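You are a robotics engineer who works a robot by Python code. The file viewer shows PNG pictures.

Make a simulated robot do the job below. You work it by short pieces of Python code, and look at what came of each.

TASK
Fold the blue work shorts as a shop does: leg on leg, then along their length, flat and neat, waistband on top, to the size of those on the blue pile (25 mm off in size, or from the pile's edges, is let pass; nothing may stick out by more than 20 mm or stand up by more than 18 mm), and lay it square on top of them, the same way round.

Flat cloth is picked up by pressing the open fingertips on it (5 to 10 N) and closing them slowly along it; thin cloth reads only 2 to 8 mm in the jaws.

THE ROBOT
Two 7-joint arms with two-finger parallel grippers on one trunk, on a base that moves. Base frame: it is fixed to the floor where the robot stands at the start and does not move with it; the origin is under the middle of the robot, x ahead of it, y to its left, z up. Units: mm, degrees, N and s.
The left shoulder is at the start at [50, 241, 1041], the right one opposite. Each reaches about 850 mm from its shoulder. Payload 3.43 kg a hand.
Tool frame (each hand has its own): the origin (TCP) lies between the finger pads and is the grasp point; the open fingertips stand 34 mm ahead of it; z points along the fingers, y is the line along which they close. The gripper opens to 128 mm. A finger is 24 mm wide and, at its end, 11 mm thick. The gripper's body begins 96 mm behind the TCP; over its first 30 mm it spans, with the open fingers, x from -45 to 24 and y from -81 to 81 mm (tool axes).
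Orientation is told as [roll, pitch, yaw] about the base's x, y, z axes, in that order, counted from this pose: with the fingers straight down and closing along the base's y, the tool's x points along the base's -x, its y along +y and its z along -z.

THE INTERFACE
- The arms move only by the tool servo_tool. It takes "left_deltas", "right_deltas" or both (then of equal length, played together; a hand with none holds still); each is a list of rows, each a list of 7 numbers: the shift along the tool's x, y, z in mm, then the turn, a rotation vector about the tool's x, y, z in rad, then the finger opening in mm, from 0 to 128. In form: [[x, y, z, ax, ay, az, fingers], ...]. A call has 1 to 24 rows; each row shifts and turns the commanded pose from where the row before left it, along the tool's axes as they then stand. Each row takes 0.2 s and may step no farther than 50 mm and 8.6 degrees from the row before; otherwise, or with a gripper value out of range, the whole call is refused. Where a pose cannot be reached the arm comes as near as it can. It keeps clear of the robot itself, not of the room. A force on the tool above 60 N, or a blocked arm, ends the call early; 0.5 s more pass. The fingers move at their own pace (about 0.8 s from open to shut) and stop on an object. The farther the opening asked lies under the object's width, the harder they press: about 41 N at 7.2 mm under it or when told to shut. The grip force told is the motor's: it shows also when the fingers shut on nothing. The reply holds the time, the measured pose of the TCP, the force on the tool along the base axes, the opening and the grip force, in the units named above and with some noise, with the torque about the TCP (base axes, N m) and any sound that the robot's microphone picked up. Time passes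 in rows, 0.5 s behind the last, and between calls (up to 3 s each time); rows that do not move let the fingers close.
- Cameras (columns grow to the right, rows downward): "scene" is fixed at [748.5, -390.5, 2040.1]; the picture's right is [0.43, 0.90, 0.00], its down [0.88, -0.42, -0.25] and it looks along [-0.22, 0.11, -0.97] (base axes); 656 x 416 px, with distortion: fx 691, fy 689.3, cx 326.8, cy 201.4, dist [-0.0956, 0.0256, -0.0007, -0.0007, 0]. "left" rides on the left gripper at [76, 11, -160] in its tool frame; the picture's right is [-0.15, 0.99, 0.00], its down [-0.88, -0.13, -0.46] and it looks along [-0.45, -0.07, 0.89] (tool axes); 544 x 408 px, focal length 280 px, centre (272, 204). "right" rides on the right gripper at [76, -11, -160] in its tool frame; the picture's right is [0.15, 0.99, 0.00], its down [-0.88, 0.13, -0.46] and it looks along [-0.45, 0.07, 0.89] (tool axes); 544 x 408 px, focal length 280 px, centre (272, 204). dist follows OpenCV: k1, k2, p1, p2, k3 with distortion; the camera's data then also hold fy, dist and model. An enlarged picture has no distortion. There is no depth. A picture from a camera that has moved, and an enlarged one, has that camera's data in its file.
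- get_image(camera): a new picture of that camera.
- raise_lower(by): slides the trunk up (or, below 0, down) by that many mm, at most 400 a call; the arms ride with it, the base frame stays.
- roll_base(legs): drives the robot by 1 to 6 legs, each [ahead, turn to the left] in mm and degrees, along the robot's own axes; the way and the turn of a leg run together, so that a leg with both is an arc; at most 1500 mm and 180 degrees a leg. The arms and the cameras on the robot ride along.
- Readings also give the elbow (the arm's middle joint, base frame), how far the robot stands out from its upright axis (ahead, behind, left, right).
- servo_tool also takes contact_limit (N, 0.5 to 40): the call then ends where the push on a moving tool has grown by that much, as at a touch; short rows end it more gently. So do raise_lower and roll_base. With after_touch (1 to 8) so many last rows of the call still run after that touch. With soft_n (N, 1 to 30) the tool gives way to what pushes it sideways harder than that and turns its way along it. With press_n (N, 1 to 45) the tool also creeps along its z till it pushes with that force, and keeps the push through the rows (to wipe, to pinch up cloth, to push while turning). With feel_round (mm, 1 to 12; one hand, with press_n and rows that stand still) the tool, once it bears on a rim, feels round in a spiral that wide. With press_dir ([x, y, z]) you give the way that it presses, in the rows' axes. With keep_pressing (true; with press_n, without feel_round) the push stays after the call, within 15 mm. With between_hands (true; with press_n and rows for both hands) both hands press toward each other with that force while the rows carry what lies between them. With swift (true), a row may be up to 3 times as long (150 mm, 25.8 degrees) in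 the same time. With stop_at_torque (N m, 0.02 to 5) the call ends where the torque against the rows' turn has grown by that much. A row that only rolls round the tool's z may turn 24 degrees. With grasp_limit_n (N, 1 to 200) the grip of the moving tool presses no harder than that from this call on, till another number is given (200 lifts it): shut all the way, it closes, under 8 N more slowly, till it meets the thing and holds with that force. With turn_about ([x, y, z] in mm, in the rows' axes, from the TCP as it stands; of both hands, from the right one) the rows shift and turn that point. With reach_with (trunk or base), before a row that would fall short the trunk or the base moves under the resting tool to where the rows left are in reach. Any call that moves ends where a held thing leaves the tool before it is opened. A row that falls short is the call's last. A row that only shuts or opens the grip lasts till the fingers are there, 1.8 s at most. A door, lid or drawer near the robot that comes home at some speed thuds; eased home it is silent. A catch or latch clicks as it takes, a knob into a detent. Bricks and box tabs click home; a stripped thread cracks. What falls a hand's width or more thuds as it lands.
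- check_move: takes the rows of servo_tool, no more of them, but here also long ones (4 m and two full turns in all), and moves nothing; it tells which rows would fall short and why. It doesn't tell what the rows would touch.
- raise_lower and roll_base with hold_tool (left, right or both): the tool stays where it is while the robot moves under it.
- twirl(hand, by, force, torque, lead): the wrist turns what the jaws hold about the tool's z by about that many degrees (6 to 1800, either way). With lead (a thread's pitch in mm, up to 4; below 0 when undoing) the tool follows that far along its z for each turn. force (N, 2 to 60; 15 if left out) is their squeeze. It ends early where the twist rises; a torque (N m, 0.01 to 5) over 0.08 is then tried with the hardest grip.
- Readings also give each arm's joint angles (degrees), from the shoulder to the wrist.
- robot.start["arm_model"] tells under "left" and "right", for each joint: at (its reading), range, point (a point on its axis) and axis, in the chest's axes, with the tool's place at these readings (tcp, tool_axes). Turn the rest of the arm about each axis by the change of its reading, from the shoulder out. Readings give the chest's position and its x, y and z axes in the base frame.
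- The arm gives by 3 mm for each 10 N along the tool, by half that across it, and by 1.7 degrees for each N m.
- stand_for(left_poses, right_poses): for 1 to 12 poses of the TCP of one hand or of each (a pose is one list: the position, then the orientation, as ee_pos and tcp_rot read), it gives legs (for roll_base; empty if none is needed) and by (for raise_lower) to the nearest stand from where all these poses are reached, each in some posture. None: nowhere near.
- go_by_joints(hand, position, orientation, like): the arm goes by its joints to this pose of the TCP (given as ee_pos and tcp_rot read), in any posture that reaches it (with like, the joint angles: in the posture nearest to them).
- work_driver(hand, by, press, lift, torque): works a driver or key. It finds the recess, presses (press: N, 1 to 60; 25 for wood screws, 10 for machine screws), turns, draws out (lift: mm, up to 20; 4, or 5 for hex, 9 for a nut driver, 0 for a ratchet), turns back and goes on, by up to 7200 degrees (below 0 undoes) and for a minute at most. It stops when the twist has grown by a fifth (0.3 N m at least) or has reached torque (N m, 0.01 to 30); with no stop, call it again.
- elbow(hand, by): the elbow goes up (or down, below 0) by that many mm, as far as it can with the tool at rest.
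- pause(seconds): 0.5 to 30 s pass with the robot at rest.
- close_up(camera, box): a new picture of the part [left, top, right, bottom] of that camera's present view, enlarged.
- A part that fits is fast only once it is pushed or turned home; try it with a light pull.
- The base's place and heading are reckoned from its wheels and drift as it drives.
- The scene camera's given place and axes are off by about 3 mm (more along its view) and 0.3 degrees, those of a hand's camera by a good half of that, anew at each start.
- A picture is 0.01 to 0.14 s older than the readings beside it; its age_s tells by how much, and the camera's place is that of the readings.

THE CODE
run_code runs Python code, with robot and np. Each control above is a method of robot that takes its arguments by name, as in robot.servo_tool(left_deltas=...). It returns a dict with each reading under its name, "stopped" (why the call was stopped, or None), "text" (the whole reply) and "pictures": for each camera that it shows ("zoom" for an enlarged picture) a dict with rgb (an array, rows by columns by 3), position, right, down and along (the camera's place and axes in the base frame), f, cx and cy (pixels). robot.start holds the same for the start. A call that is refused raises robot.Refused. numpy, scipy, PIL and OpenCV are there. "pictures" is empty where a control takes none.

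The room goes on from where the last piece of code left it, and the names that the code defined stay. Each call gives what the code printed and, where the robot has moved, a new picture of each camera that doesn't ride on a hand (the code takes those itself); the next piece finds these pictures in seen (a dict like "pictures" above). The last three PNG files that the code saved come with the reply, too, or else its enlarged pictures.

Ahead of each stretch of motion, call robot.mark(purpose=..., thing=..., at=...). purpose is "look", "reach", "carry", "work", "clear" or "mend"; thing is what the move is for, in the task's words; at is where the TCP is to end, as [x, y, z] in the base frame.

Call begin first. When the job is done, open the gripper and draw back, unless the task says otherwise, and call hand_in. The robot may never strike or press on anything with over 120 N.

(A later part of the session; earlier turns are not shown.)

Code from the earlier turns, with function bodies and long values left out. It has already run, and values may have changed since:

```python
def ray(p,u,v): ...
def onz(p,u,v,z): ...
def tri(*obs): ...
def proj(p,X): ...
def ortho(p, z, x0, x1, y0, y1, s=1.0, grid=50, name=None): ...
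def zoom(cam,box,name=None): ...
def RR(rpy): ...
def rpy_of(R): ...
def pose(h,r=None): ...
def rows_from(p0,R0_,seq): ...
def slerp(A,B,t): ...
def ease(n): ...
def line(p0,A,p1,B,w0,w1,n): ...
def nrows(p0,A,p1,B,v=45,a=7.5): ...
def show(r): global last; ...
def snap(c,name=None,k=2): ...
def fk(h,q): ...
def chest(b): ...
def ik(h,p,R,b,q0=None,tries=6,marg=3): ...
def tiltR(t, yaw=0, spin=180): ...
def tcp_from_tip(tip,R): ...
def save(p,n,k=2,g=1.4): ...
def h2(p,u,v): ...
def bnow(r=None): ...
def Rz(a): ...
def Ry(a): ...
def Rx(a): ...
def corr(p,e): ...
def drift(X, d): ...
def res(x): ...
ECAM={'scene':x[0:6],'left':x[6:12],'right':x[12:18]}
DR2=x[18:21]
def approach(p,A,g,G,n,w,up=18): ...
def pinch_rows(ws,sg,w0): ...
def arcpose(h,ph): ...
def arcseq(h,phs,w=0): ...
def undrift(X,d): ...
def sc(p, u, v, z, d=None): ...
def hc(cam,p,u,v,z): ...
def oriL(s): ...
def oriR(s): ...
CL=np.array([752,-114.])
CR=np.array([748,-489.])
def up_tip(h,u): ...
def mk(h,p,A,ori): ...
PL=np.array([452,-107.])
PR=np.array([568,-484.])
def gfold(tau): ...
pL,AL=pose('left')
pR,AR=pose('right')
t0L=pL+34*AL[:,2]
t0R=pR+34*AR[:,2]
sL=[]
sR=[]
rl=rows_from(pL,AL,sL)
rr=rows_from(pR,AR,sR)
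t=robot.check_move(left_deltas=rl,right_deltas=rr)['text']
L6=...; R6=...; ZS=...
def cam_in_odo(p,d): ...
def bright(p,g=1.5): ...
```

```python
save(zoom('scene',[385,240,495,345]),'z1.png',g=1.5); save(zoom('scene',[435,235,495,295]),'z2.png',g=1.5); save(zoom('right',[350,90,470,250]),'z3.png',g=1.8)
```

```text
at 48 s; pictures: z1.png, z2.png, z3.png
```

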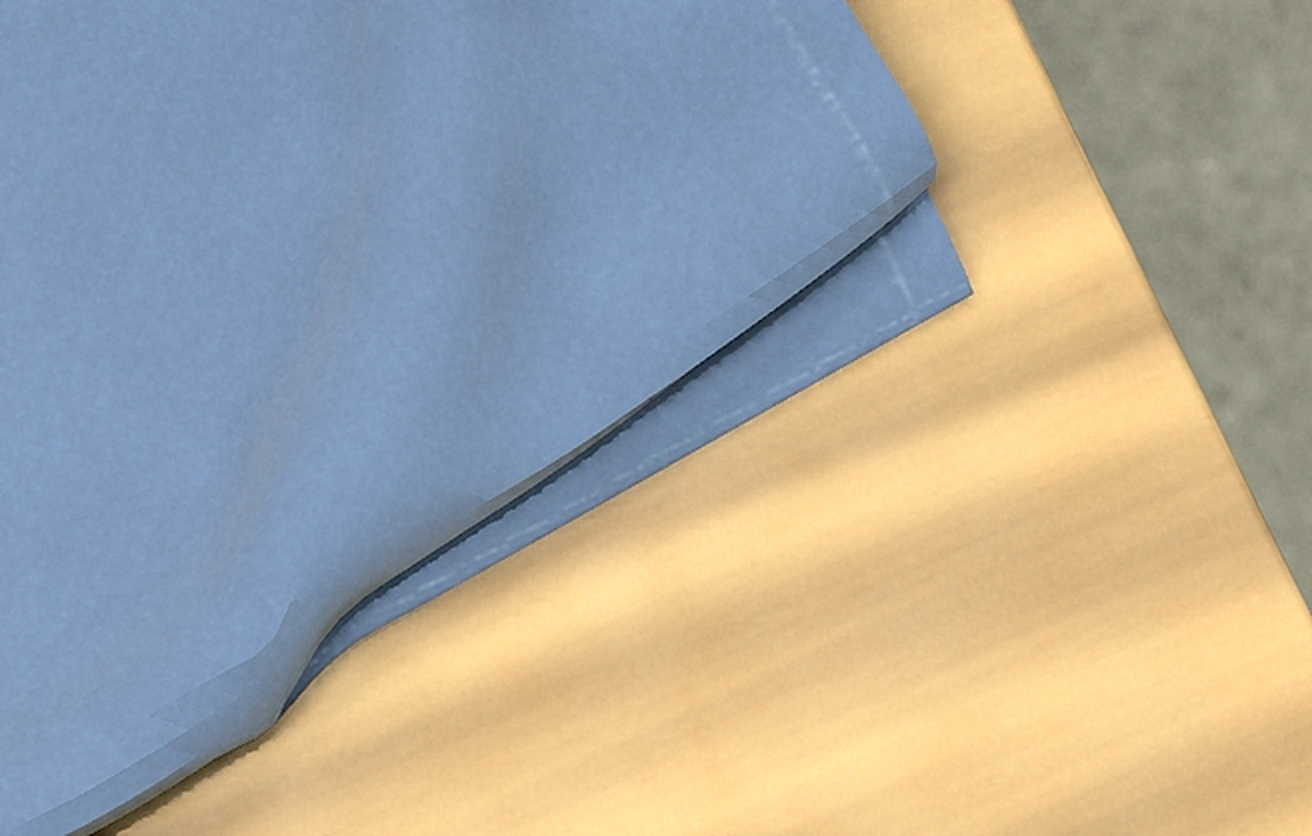

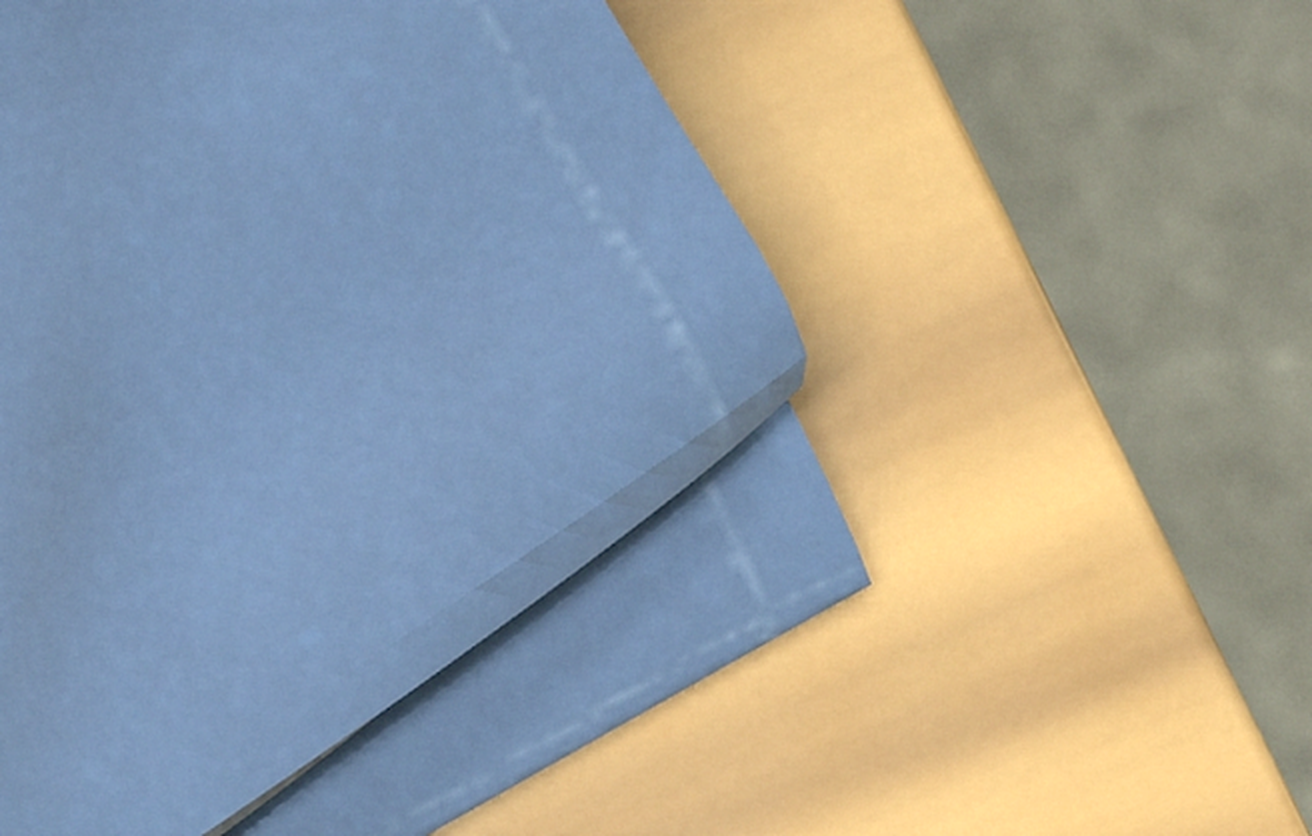

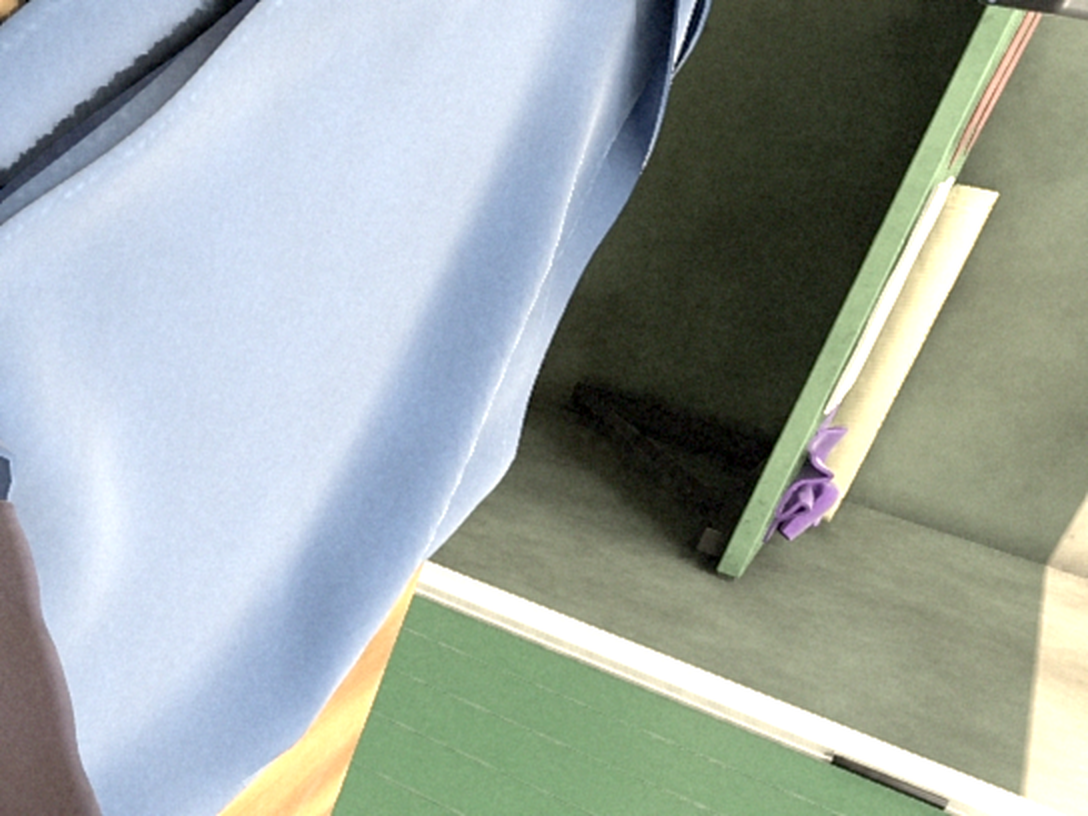

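```python
pL,AL=pose('left'); pR,AR=pose('right')
dL=np.array([-13,-12,1.]); dR=np.array([-9,-12,1.])
sL=[(pL+dL*t+[0,0,7*np.sin(np.pi*t)],AL,0) for t in ease(6)]; sR=[(pR+dR*t+[0,0,7*np.sin(np.pi*t)],AR,0) for t in ease(6)]
robot.mark(purpose="work",thing="blue work shorts",at=(pL+dL).tolist())
r=robot.servo_tool(left_deltas=rows_from(pL,AL,sL),right_deltas=rows_from(pR,AR,sR)); show(r)
ZS=zoom('scene',[160,100,560,416]); a=ortho(bright(cam_in_odo(ZS,DR2)),810,400,800,-580,-20,2.2,name='o1.png')
```

```text
t 49.6 stopped None
left [438.5, -91.8, 844.3] [-49.6, 0.1, -1.2] F [3.3, 0.3, -0.4] w 3.4 g 41.2 J [121.1, 120.0, -122.7, 139.7, -58.1, 77.6, -157.7] E [165.0, 197.0, 959.0]
right [557.5, -521.5, 842.8] [50.0, 0.3, -1.7] F [0.8, -0.2, -0.5] w 2.4 g 41.3 J [48.8, 79.4, -54.5, 121.3, -55.6, 60.6, -152.6] E [303.0, -869.0, 1002.0]
base [209.2, -321.1, -2.2] chest [210.6, -322.8, 1041.0] trunk [-212.0, 189.0] out [400.0, 280.0, 580.0, 610.0]
at 50 s; pictures: scene, o1.png
```

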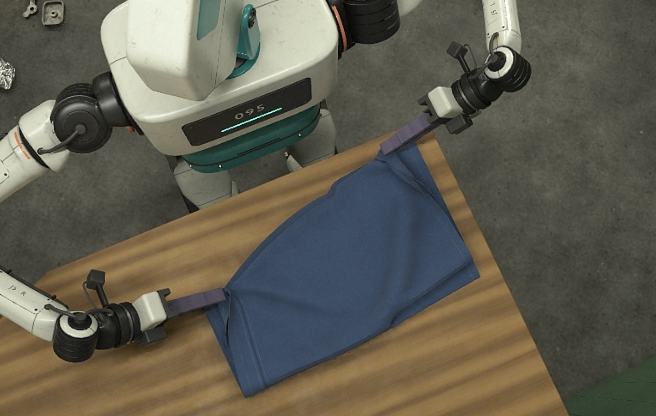

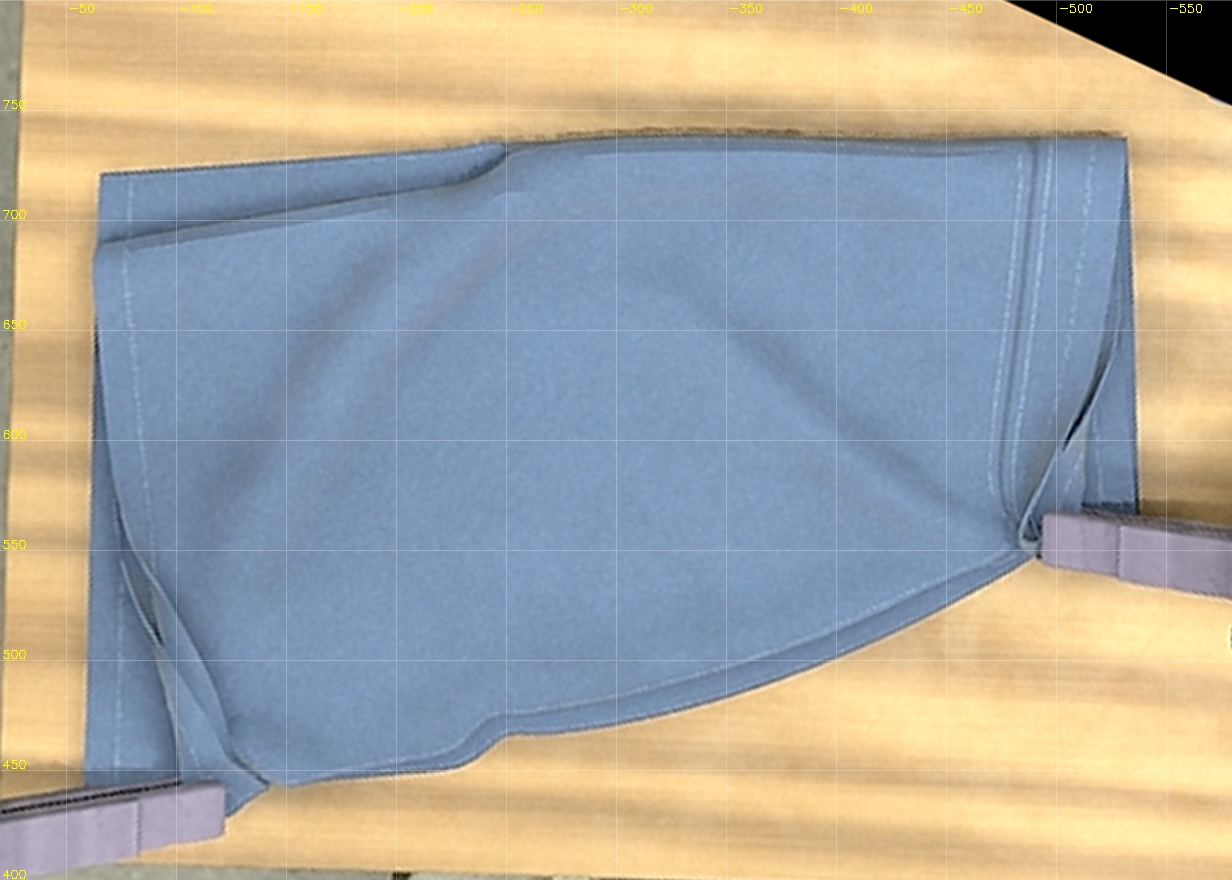

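```python
pL,AL=pose('left'); pR,AR=pose('right')
def release(p,A,w=24,back=75,up=25):
    z=A[:,2]; out=[(p+[0,0,2],A,10),(p+[0,0,5],A,18),(p+[0,0,7]-3*z,A,w),(p+[0,0,8]-8*z,A,w)]
    for t in ease(6): out.append((p+[0,0,8+up*t*t]-(8+back*t)*z,A,w+(46-w)*t))
    return out
sL=release(pL,AL); sR=release(pR,AR)
rl=rows_from(pL,AL,sL); rr=rows_from(pR,AR,sR)
t=robot.check_move(left_deltas=rl,right_deltas=rr)['text']; print(t)
if 'every row' in t:
    robot.mark(purpose="clear",thing="blue work shorts",at=sL[-1][0].tolist())
    r=robot.servo_tool(left_deltas=rl,right_deltas=rr); show(r)
    ZS=zoom('scene',[160,100,560,416]); a=ortho(bright(cam_in_odo(ZS,DR2)),810,400,800,-580,-20,2.2,name='o1.png'); R6=snap('right','r1.png'); L6=snap('left','l1.png')
```

```text
every row is in reach
t 52.4 stopped None
left [439.9, -28.5, 930.9] [-49.9, 0.3, -1.3] F [2.0, -1.9, -0.6] w 46.1 g 0.0 J [125.1, 118.7, -103.2, 129.4, -42.7, 96.2, -153.0] E [174.0, 201.0, 960.0]
right [555.5, -584.8, 929.5] [49.7, 0.0, -1.6] F [-0.6, -0.6, -0.8] w 46.6 g 0.1 J [55.4, 86.5, -46.0, 115.0, -43.5, 76.1, -154.5] E [276.0, -875.0, 1032.0]
base [209.2, -321.1, -2.2] chest [210.6, -322.8, 1039.9] trunk [-212.0, 189.0] out [400.0, 280.0, 580.0, 610.0]
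at 52 s; pictures: scene, o1.png, r1.png, l1.png
```

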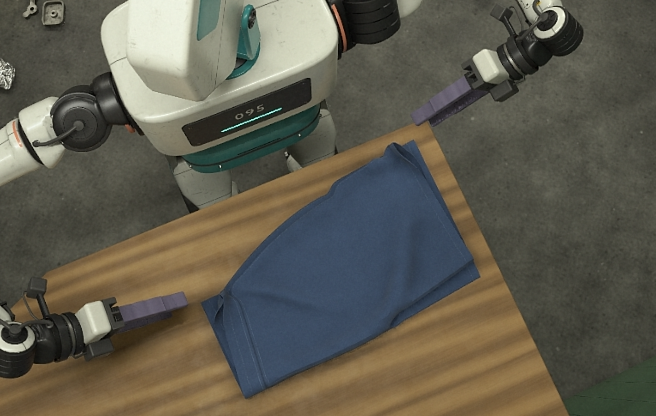

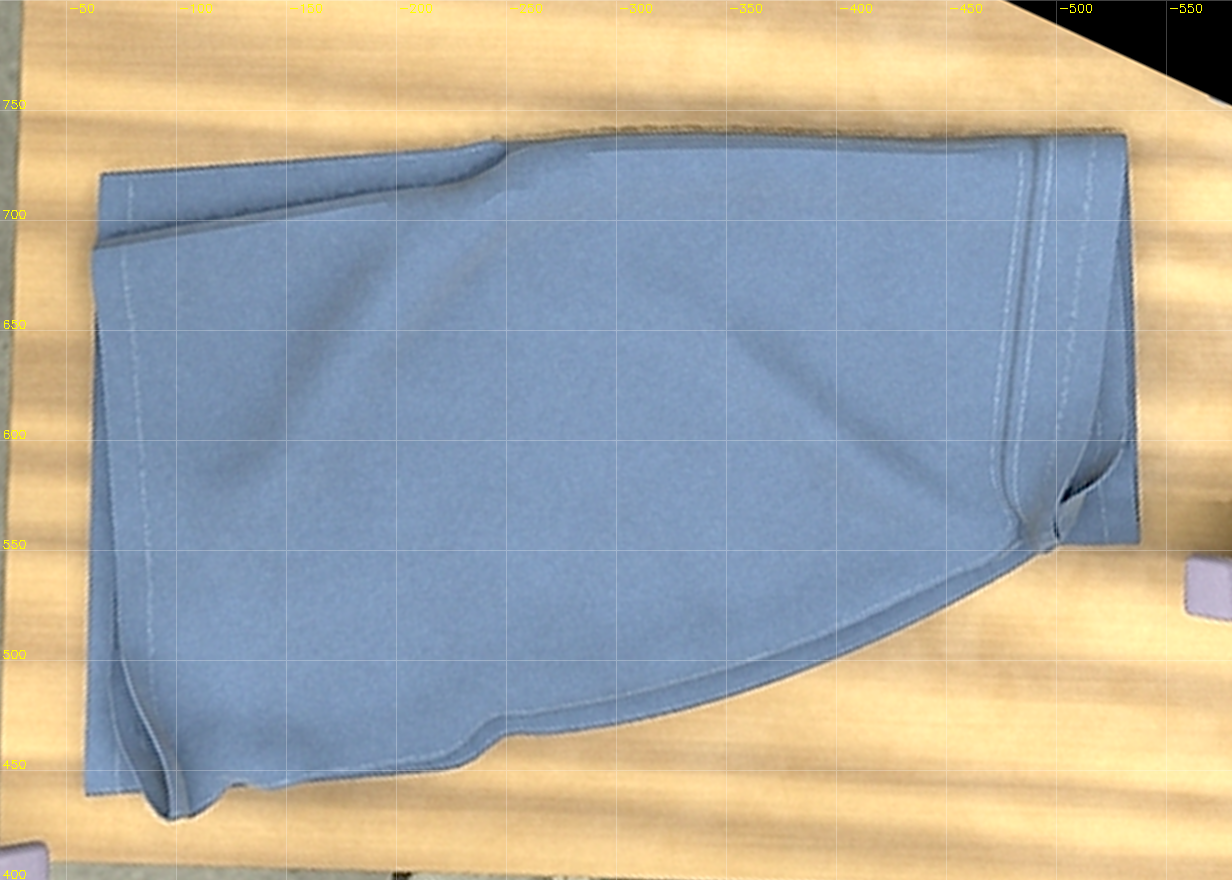

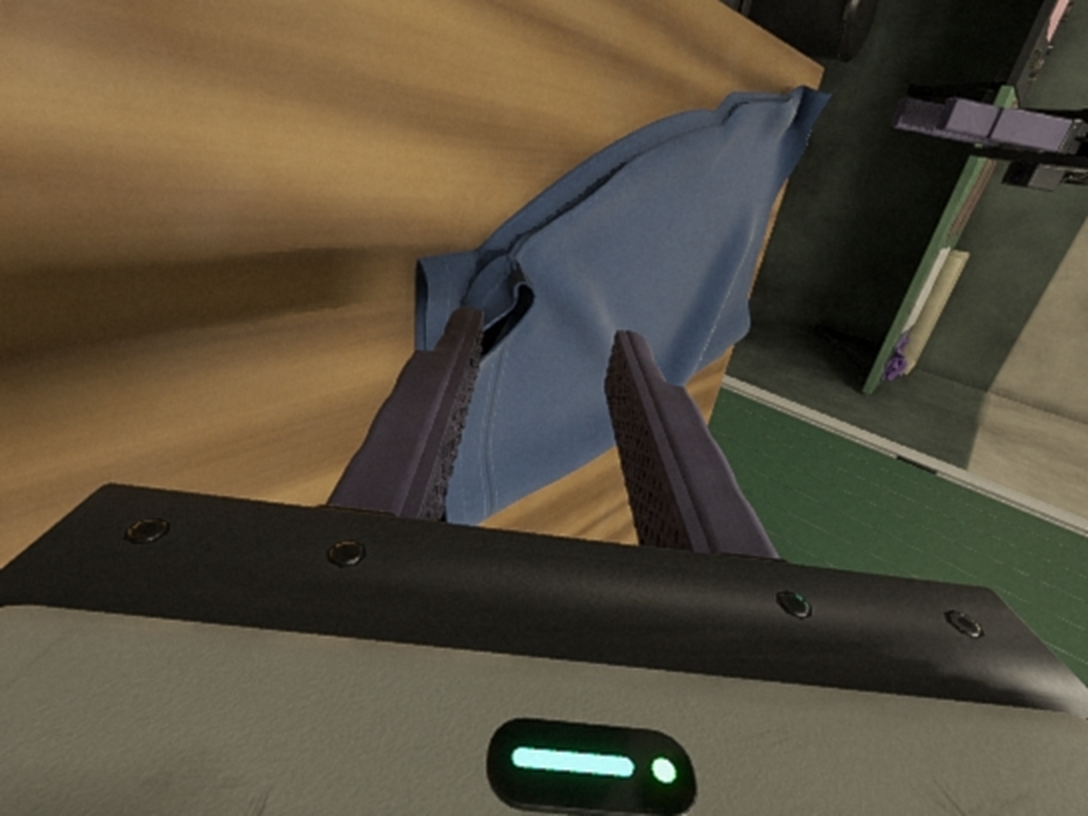

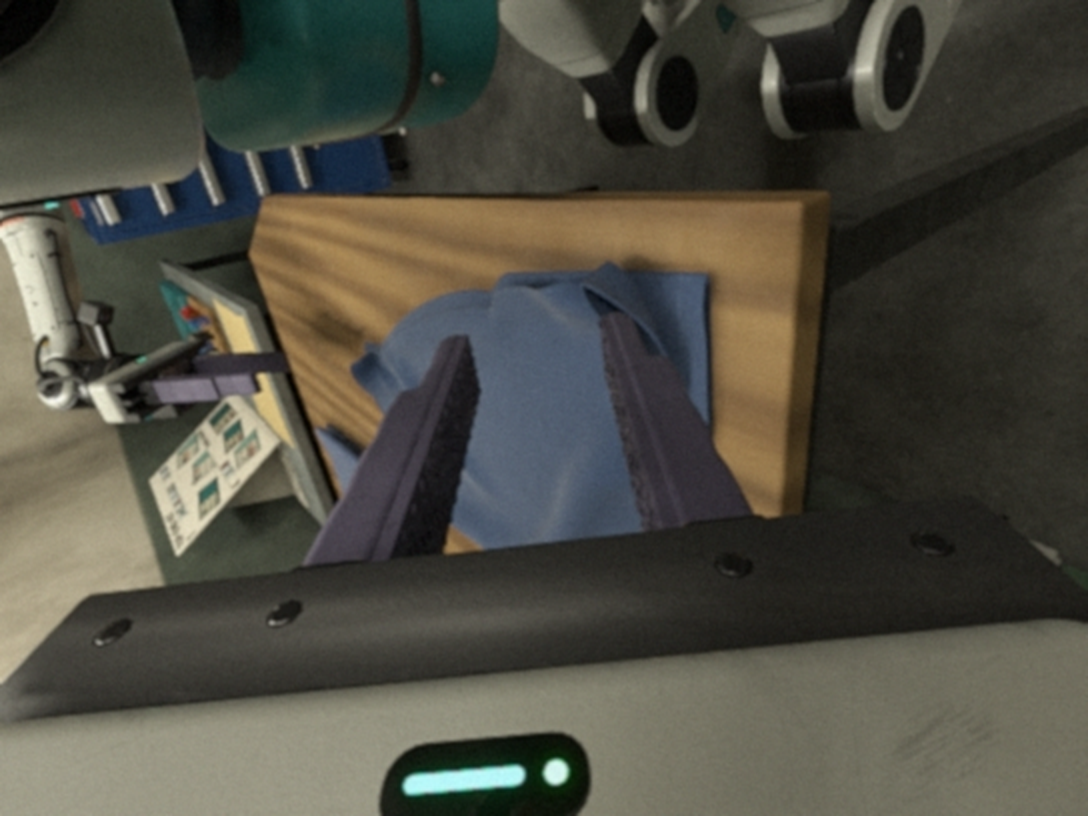

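```python
ZA=zoom('scene',[365,125,445,205]); save(ZA,'z1.png',g=1.5); ZB=zoom('scene',[185,270,265,350]); save(ZB,'z2.png',g=1.5); ZC=zoom('right',[195,100,305,210]); save(ZC,'z3.png',g=1.8)
```

```text
at 52 s; pictures: z1.png, z2.png, z3.png
```

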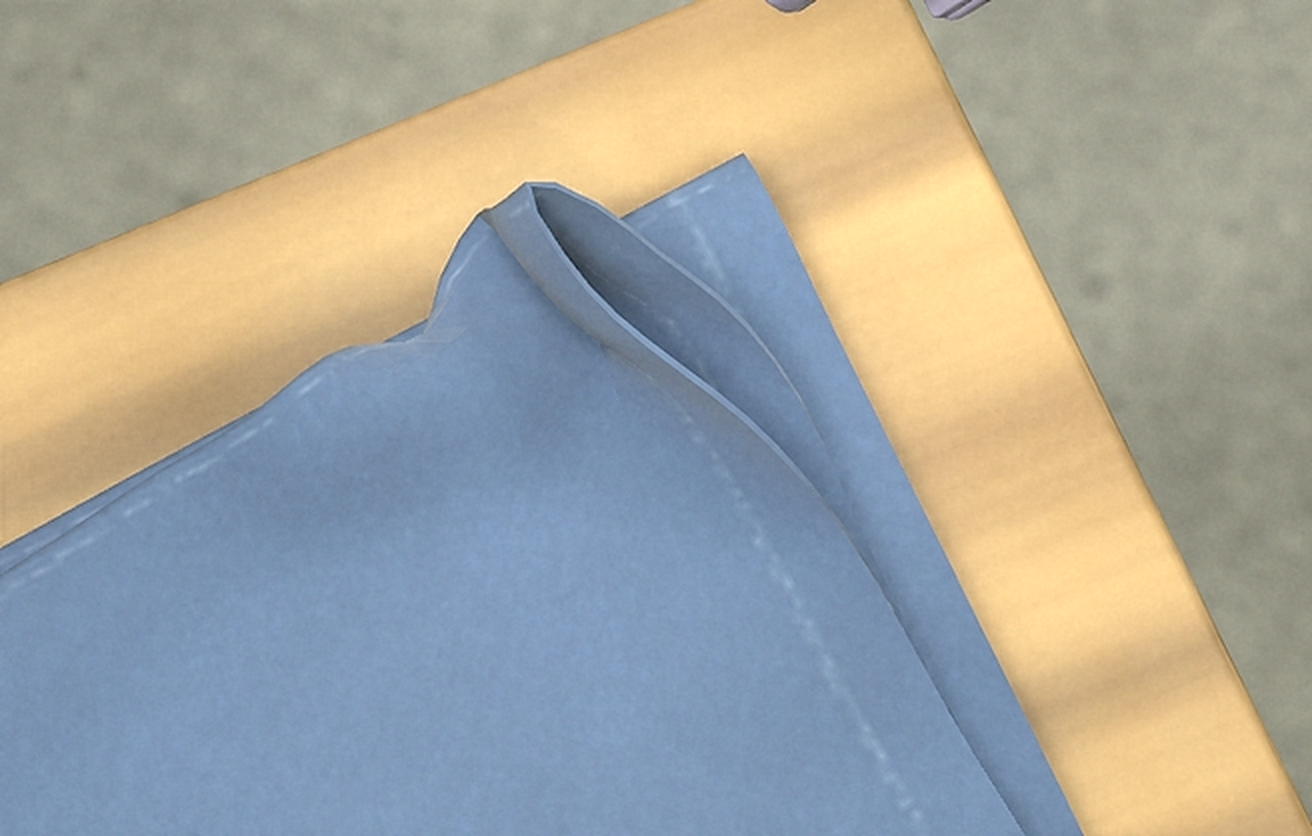

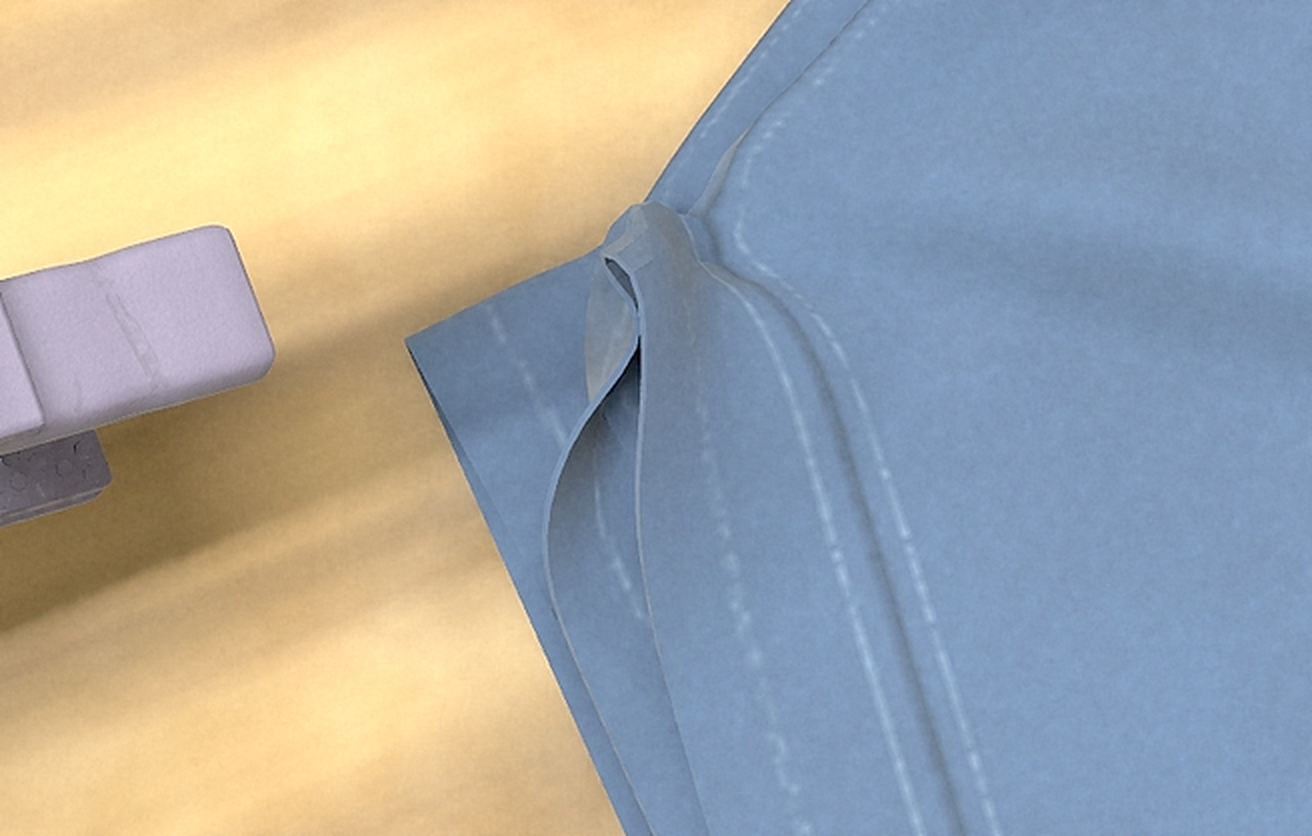

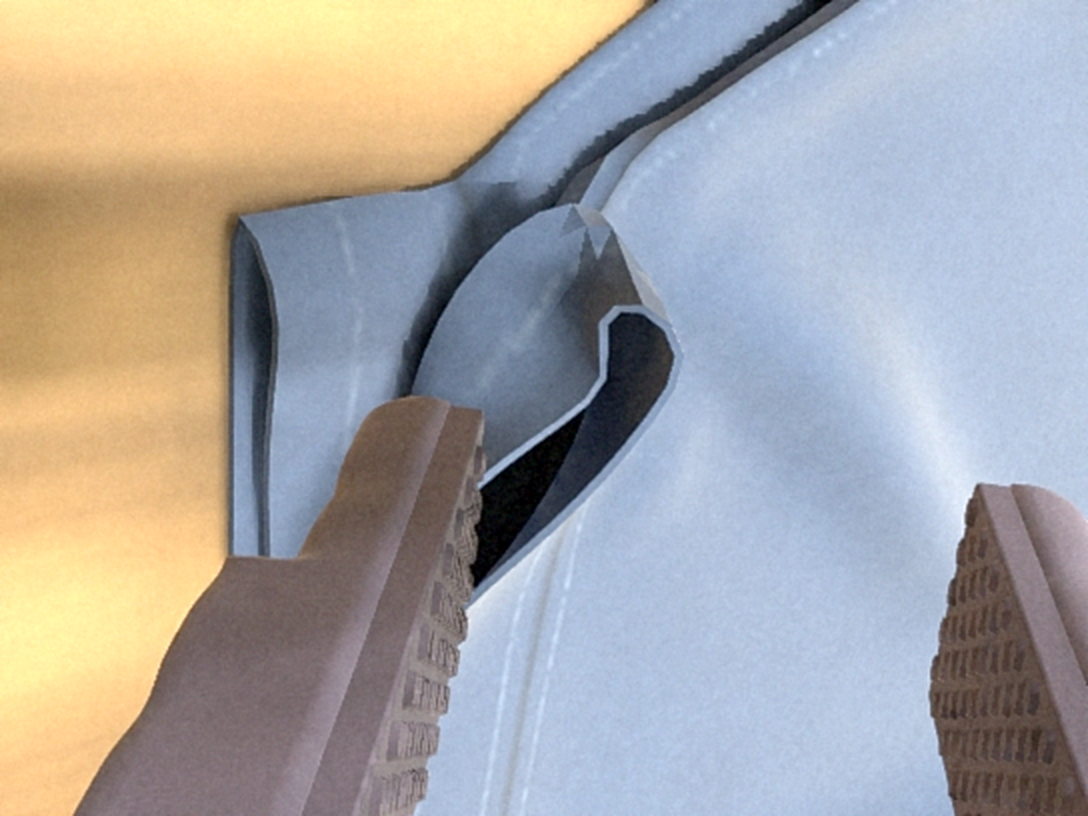

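```python
ZD=zoom('left',[260,110,380,220]); save(ZD,'z1.png',g=1.8); ZE=zoom('right',[350,25,430,95]); save(ZE,'z2.png',g=1.8)
```

```text
at 52 s; pictures: z1.png, z2.png
```

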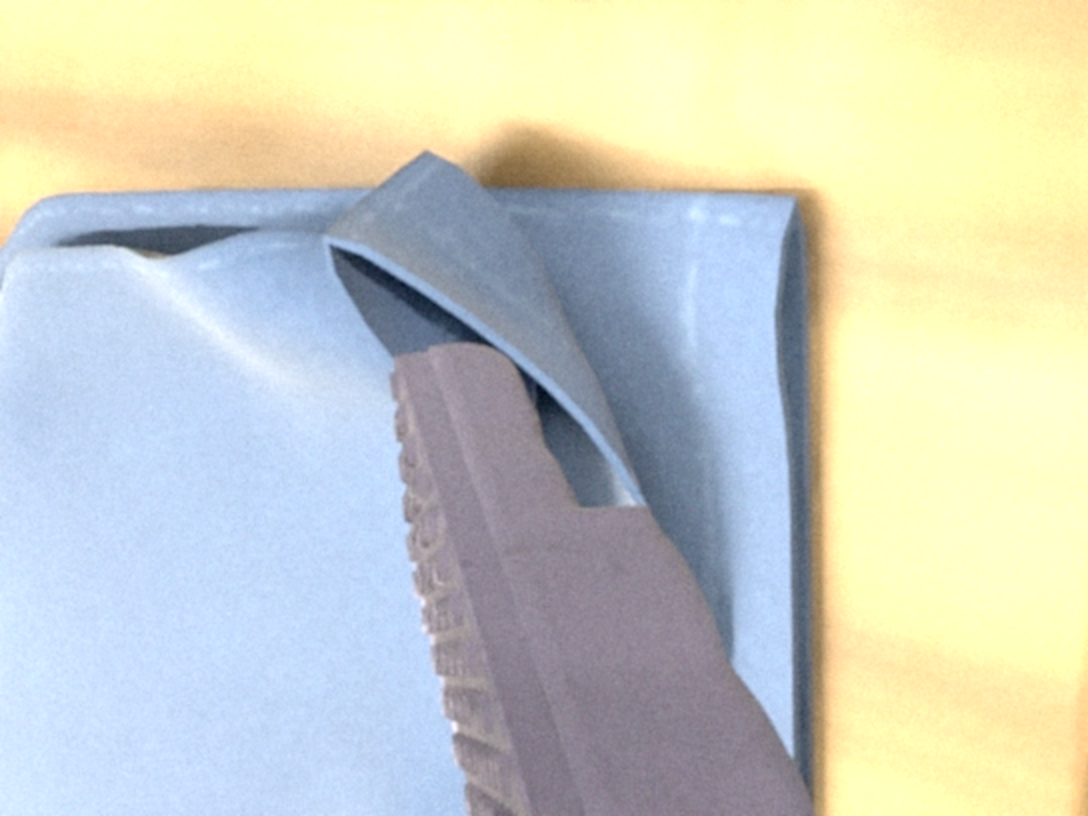

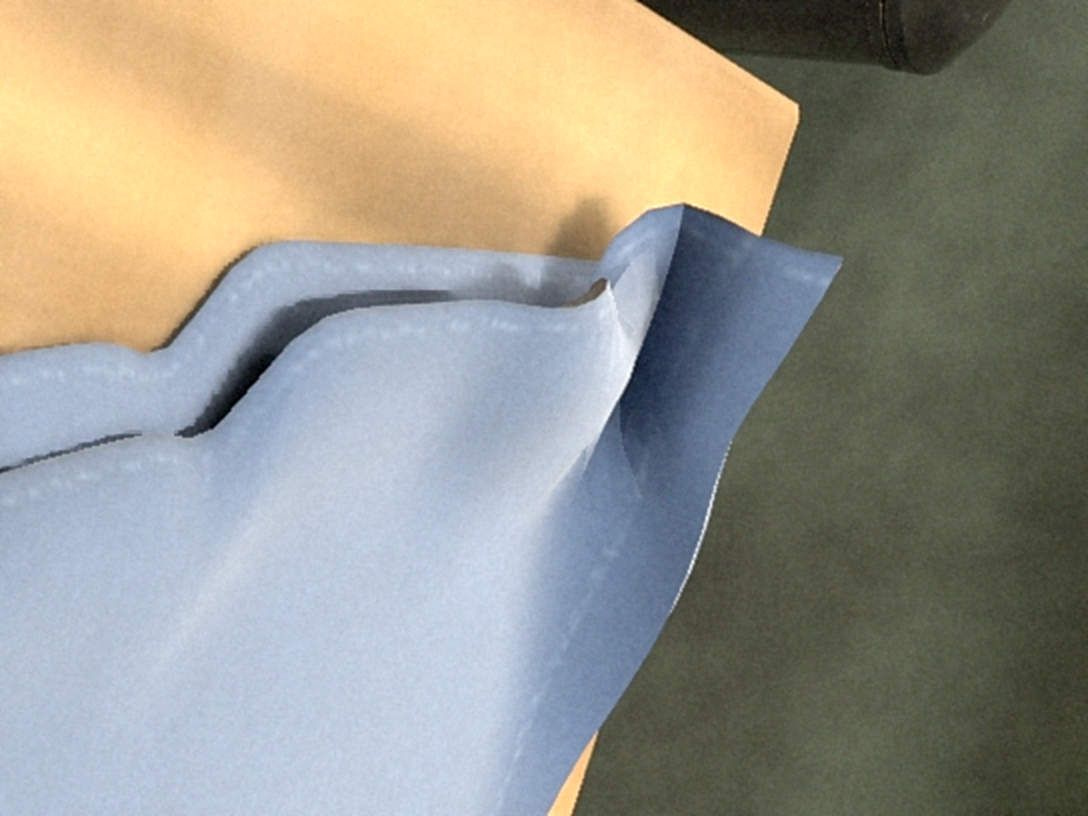

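```python
def T(*obs,d=None):
    o=[]
    for cam,p,u,v in obs:
        p_,u,v=h2(p,u,v)
        o.append((cam_in_odo(p_,DR2 if d is None else d) if cam=='scene' else corr(p_,ECAM[cam]),u,v))
    return tri(*o)
print('hem tip',T(('scene',ZA,533,188),('left',ZD,327,242),('right',ZE,841,258)))
print('hem knee',T(('scene',ZA,483,210),('left',ZD,428,152),('right',ZE,682,205)))
print('hem wrinkle',T(('scene',ZA,370,347),('left',ZD,160,258),('right',ZE,605,282)))
print('low hem corner',T(('scene',ZA,744,153),('left',ZD,796,198)))
print('waist tip',T(('scene',ZB,607,255),('right',ZC,615,308)))
print('waist knee',T(('scene',ZB,640,204),('right',ZC,577,205)))
print('low waist corner',T(('scene',ZB,406,339),('right',ZC,240,215)))
```

```text
hem tip (array([ 436.2, -102.6,  842.9]), [1.7, 1.1, 2.3])
hem knee (array([ 430.5, -106.8,  818.2]), [0.9, 1.1, 1.4])
hem wrinkle (array([ 445.9, -145.3,  830. ]), [6.4, 6.0, 6.1])
low hem corner (array([437.6, -56.3, 803.6]), [0.5, 0.5])
waist tip (array([ 558.8, -497.4,  839.2]), [0.8, 0.8])
waist knee (array([ 549.8, -490.1,  823.3]), [1.5, 1.5])
low waist corner (array([ 551.2, -536.9,  806.2]), [1.8, 1.8])
at 52 s; pictures: none, as the robot has not moved
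```

```python
from scipy.interpolate import PchipInterpolator
def spline(ts,pts,tt): return PchipInterpolator(ts,np.array(pts,float),axis=0)(tt)
pL,AL=pose('left'); pR,AR=pose('right')
SLo=tiltR(45,-106,90); SRo=tiltR(42,88.4,270)
ts=[0,4,7,9,21,24]; tt=np.arange(1,25)
tl=spline(ts,[pL+34*AL[:,2],[447,-140,880],[448,-163,826],[448,-157,814.5],[447,-54,814],[447,-40,850]],tt)
tr=spline(ts,[pR+34*AR[:,2],[563,-465,880],[565,-437,826],[565,-443,814.5],[565,-543,814],[565,-557,850]],tt)
sL=[];sR=[]
for k,a,b_ in zip(tt,tl,tr):
    u=min(1,k/6); w=max(0,46-k*10)
    A=slerp(AL,SLo,u); B=slerp(AR,SRo,u); sL.append((tcp_from_tip(a,A),A,w)); sR.append((tcp_from_tip(b_,B),B,w))
rl=rows_from(pL,AL,sL); rr=rows_from(pR,AR,sR)
t=robot.check_move(left_deltas=rl,right_deltas=rr)['text']; print(t)
if 'every row' in t:
    robot.mark(purpose="work",thing="blue work shorts",at=sL[-1][0].tolist())
    r=robot.servo_tool(left_deltas=rl,right_deltas=rr); show(r)
    ZS=zoom('scene',[160,100,560,416]); a=ortho(bright(cam_in_odo(ZS,DR2)),810,400,800,-580,-20,2.2,name='o1.png'); R6=snap('right','r1.png'); L6=snap('left','l1.png')
```

```text
every row is in reach
t 57.7 stopped None
left [453.4, -17.3, 874.6] [-44.7, -0.1, -15.8] F [2.1, -0.4, -1.0] w 0.0 g 31.9 J [127.4, 110.3, -118.3, 124.0, -51.1, 97.3, -169.3] E [214.0, 215.0, 978.0]
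right [564.4, -580.4, 875.0] [42.2, 0.1, -1.7] F [0.0, 0.0, -1.1] w 0.0 g 31.2 J [53.3, 82.5, -49.0, 116.8, -55.6, 74.0, -151.0] E [293.0, -873.0, 1019.0]
base [209.2, -321.1, -2.2] chest [210.6, -322.9, 1041.1] trunk [-212.0, 189.0] out [410.0, 280.0, 600.0, 610.0]
at 58 s; pictures: scene, o1.png, r1.png, l1.png
```

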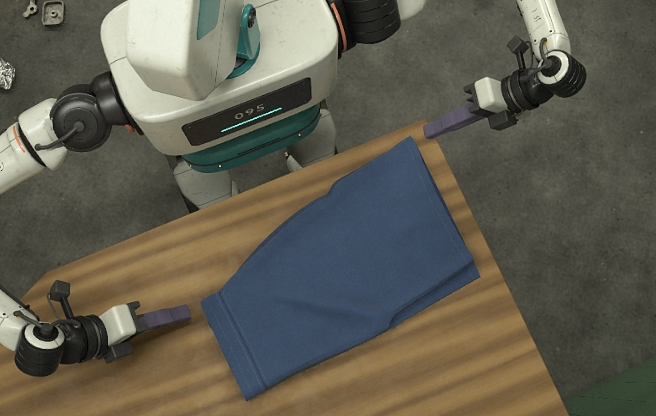

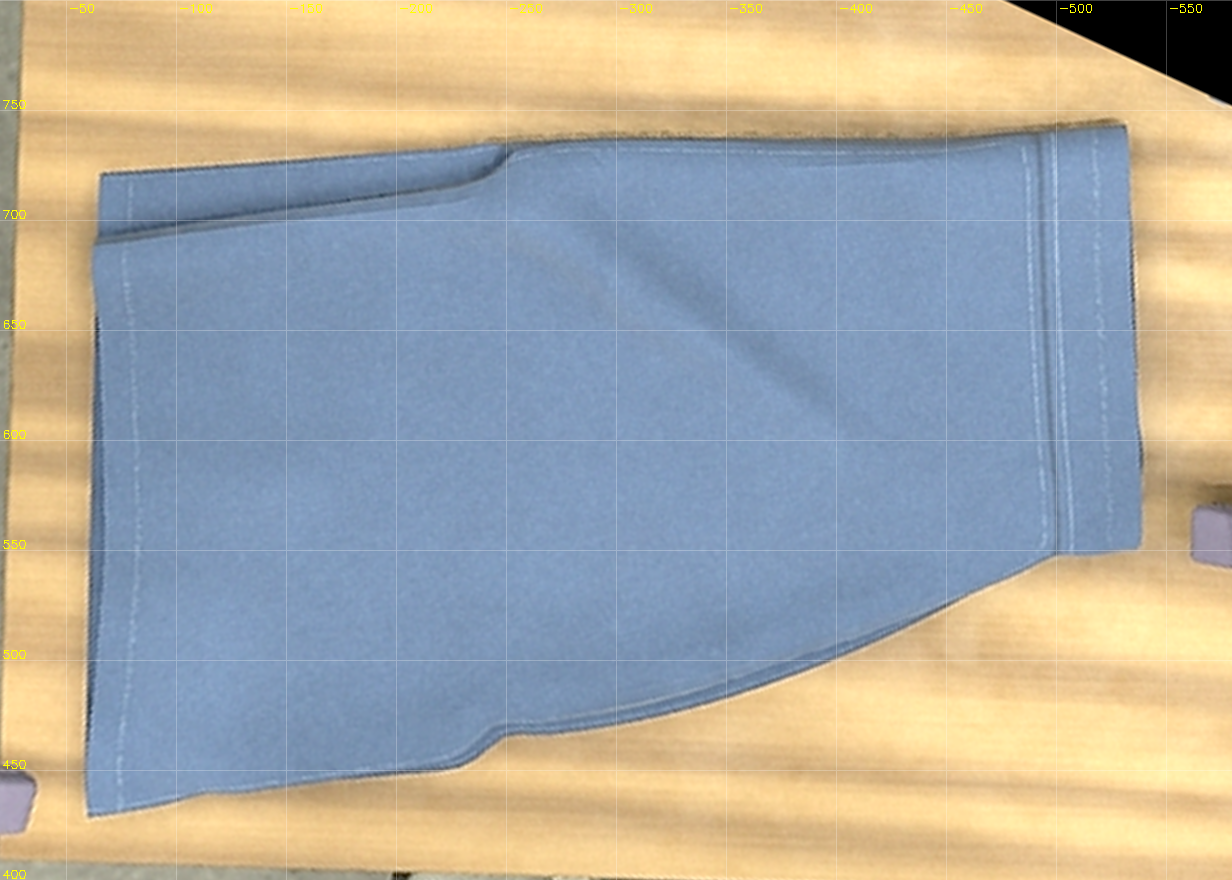

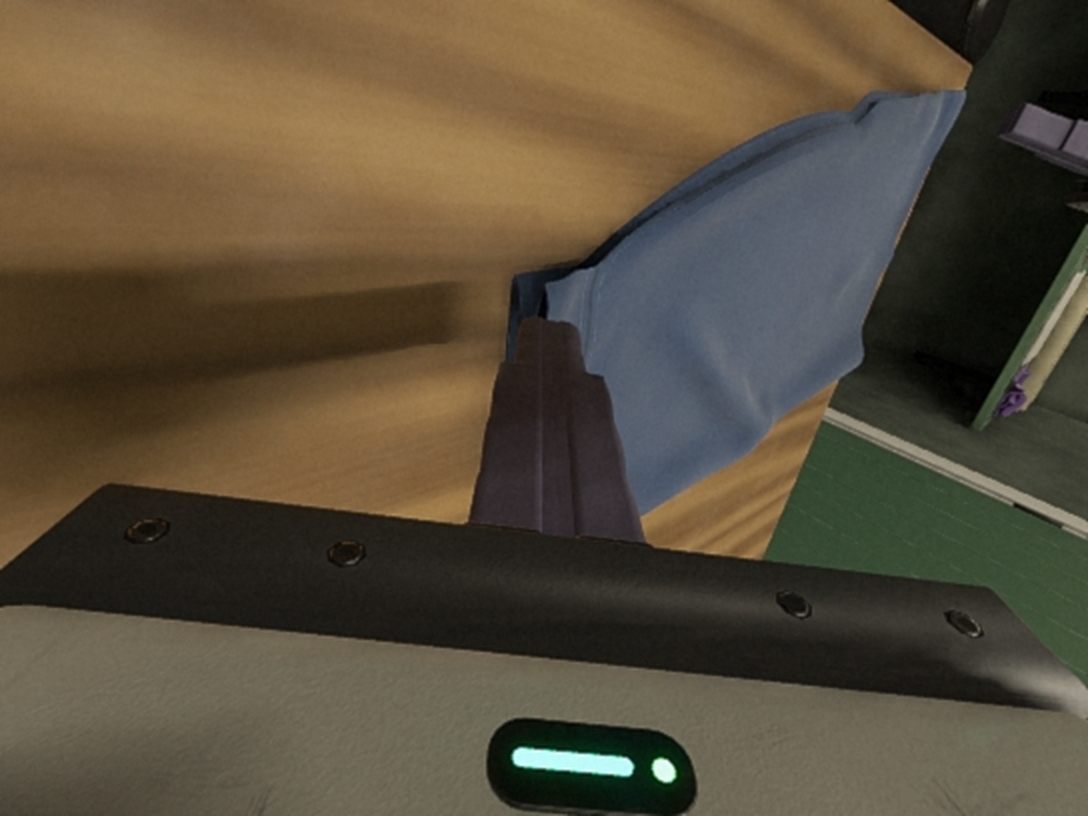

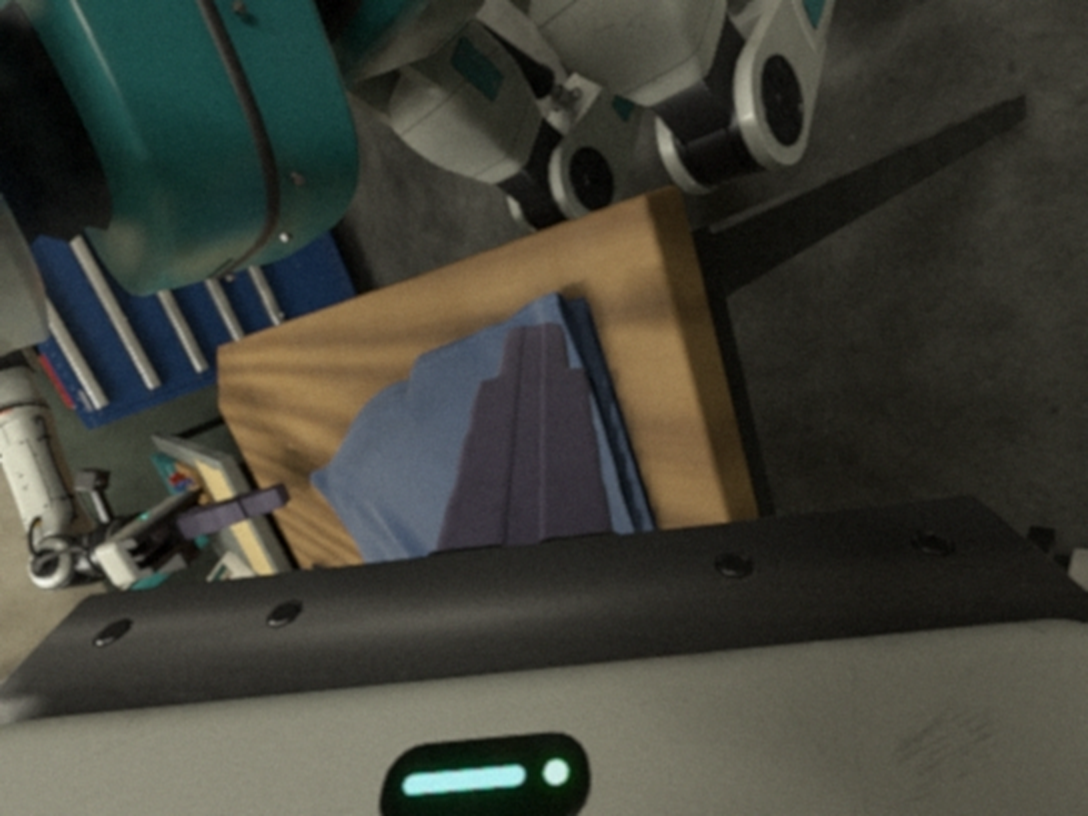

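```python
for b2 in [(205,-660,-2,1200),(205,-680,-2,1200)]:
  for tip,t in (((1030,1085),65),((1030,1085),55),((775,842),62)):
    E=tiltR(t,0,270)
    print(b2,tip,t,ik('left',tcp_from_tip([tip[0],-592,tip[1]],E),E,b2,q0=[95,15,-120,35,-80,35,110],tries=3),ik('right',tcp_from_tip([tip[0],-814,tip[1]],E),E,b2,q0=[88,15,-70,48,-114,60,-60],tries=3))
G2=tiltR(0,1.8,180); W2=56
g2L=np.array([710,-260.3,0]); g2R=np.array([488,-268,0])
pL,AL=pose('left'); pR,AR=pose('right')
tt=ease(24)
tl=spline([0,0.45,1],[pL+34*AL[:,2],[570,-130,925],g2L+[0,0,862]],tt)
tr=spline([0,0.45,1],[pR+34*AR[:,2],[545,-440,915],g2R+[0,0,862]],tt)
sL=[];sR=[]
for t,a,b_ in zip(tt,tl,tr):
    A=tiltR(45*(1-t),-106+107.8*t,90+90*t); B=tiltR(42*(1-t),88.4-86.6*t,270-90*t); w=min(W2,W2*t*1.5) 
    w=0 if w<12 else w
    sL.append((tcp_from_tip(a,A),A,w)); sR.append((tcp_from_tip(b_,B),B,w))
rl=rows_from(pL,AL,sL); rr=rows_from(pR,AR,sR)
print(max(np.degrees(np.linalg.norm(r[3:6])) for r in rl),max(np.degrees(np.linalg.norm(r[3:6])) for r in rr))
print(robot.check_move(left_deltas=rl,right_deltas=rr)['text'])
```

```text
(205, -660, -2, 1200) (1030, 1085) 65 (np.float64(0.0), array([  99.,   12., -108.,   60., -139.,   48.,  169.]), array([ 569., -387., 1241.])) (np.float64(0.0), array([  91.,   19.,  -91.,   61., -144.,   46.,  -26.]), array([ 544., -993., 1203.]))
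(205, -660, -2, 1200) (1030, 1085) 55 (np.float64(0.0), array([ 107.,    4., -124.,   48., -103.,   42.,  153.]), array([ 563., -425., 1283.])) (np.float64(0.0), array([  91.,   13.,  -83.,   50., -129.,   52.,  -45.]), array([ 551., -965., 1209.]))
(205, -660, -2, 1200) (775, 842) 62 (np.float64(0.0), array([  73.,   23., -117.,  107.,    1.,  -83.,   25.]), array([ 544., -325., 1106.])) (np.float64(0.0), array([ 35.,  37., -71., 110., -15., -67., 169.]), array([  395., -1079.,   992.]))
(205, -680, -2, 1200) (1030, 1085) 65 (np.float64(0.0), array([  99.,   15., -108.,   62., -139.,   47.,  169.]), array([ 567., -390., 1243.])) (np.float64(0.0), array([  92.,   16.,  -95.,   59., -143.,   46.,  -23.]), array([ 548., -998., 1210.]))
(205, -680, -2, 1200) (1030, 1085) 55 (np.float64(0.0), array([ 108.,    8., -123.,   51., -104.,   41.,  153.]), array([ 562., -427., 1286.])) (np.float64(0.0), array([  89.,   10.,  -78.,   48., -134.,   54.,  -46.]), array([ 554., -968., 1200.]))
(205, -680, -2, 1200) (775, 842) 62 (np.float64(0.0), array([  73.,   27., -116.,  109.,   -1.,  -81.,   24.]), array([ 536., -325., 1106.])) (np.float64(0.0), array([ 36.,  33., -72., 109., -16., -69., 169.]), array([  404., -1083.,   986.]))
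10.378555606502784 9.306708301197006
every row is in reach
at 58 s; pictures: scene
```

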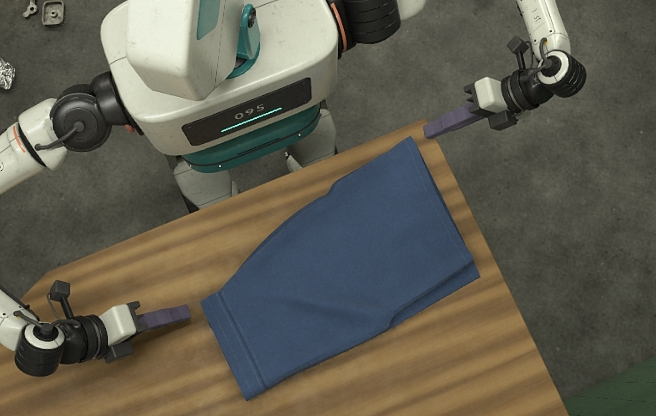

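```python
robot.mark(purpose="reach",thing="blue work shorts",at=[710,-260,838])
r=robot.servo_tool(left_deltas=rl,right_deltas=rr,swift=True); show(r)
R7=snap('right','r1.png'); L7=snap('left','l1.png')
```

```text
t 63.0 stopped None
left [709.7, -260.7, 895.3] [0.0, -0.3, -178.3] F [0.6, 0.2, 1.6] w 55.0 g 0.1 J [119.8, 16.9, -117.2, 82.6, -58.5, 78.4, 59.2] E [538.0, -20.0, 1183.0]
right [488.6, -267.4, 896.7] [-0.1, 0.1, -178.1] F [-0.9, 0.4, -1.3] w 54.5 g 0.1 J [103.8, 0.8, -83.4, 107.8, -74.8, 92.0, 104.2] E [553.0, -561.0, 1117.0]
base [209.2, -321.1, -2.2] chest [210.4, -322.8, 1040.2] trunk [-212.0, 189.0] out [600.0, 280.0, 390.0, 290.0]
at 63 s; pictures: scene, r1.png, l1.png
```

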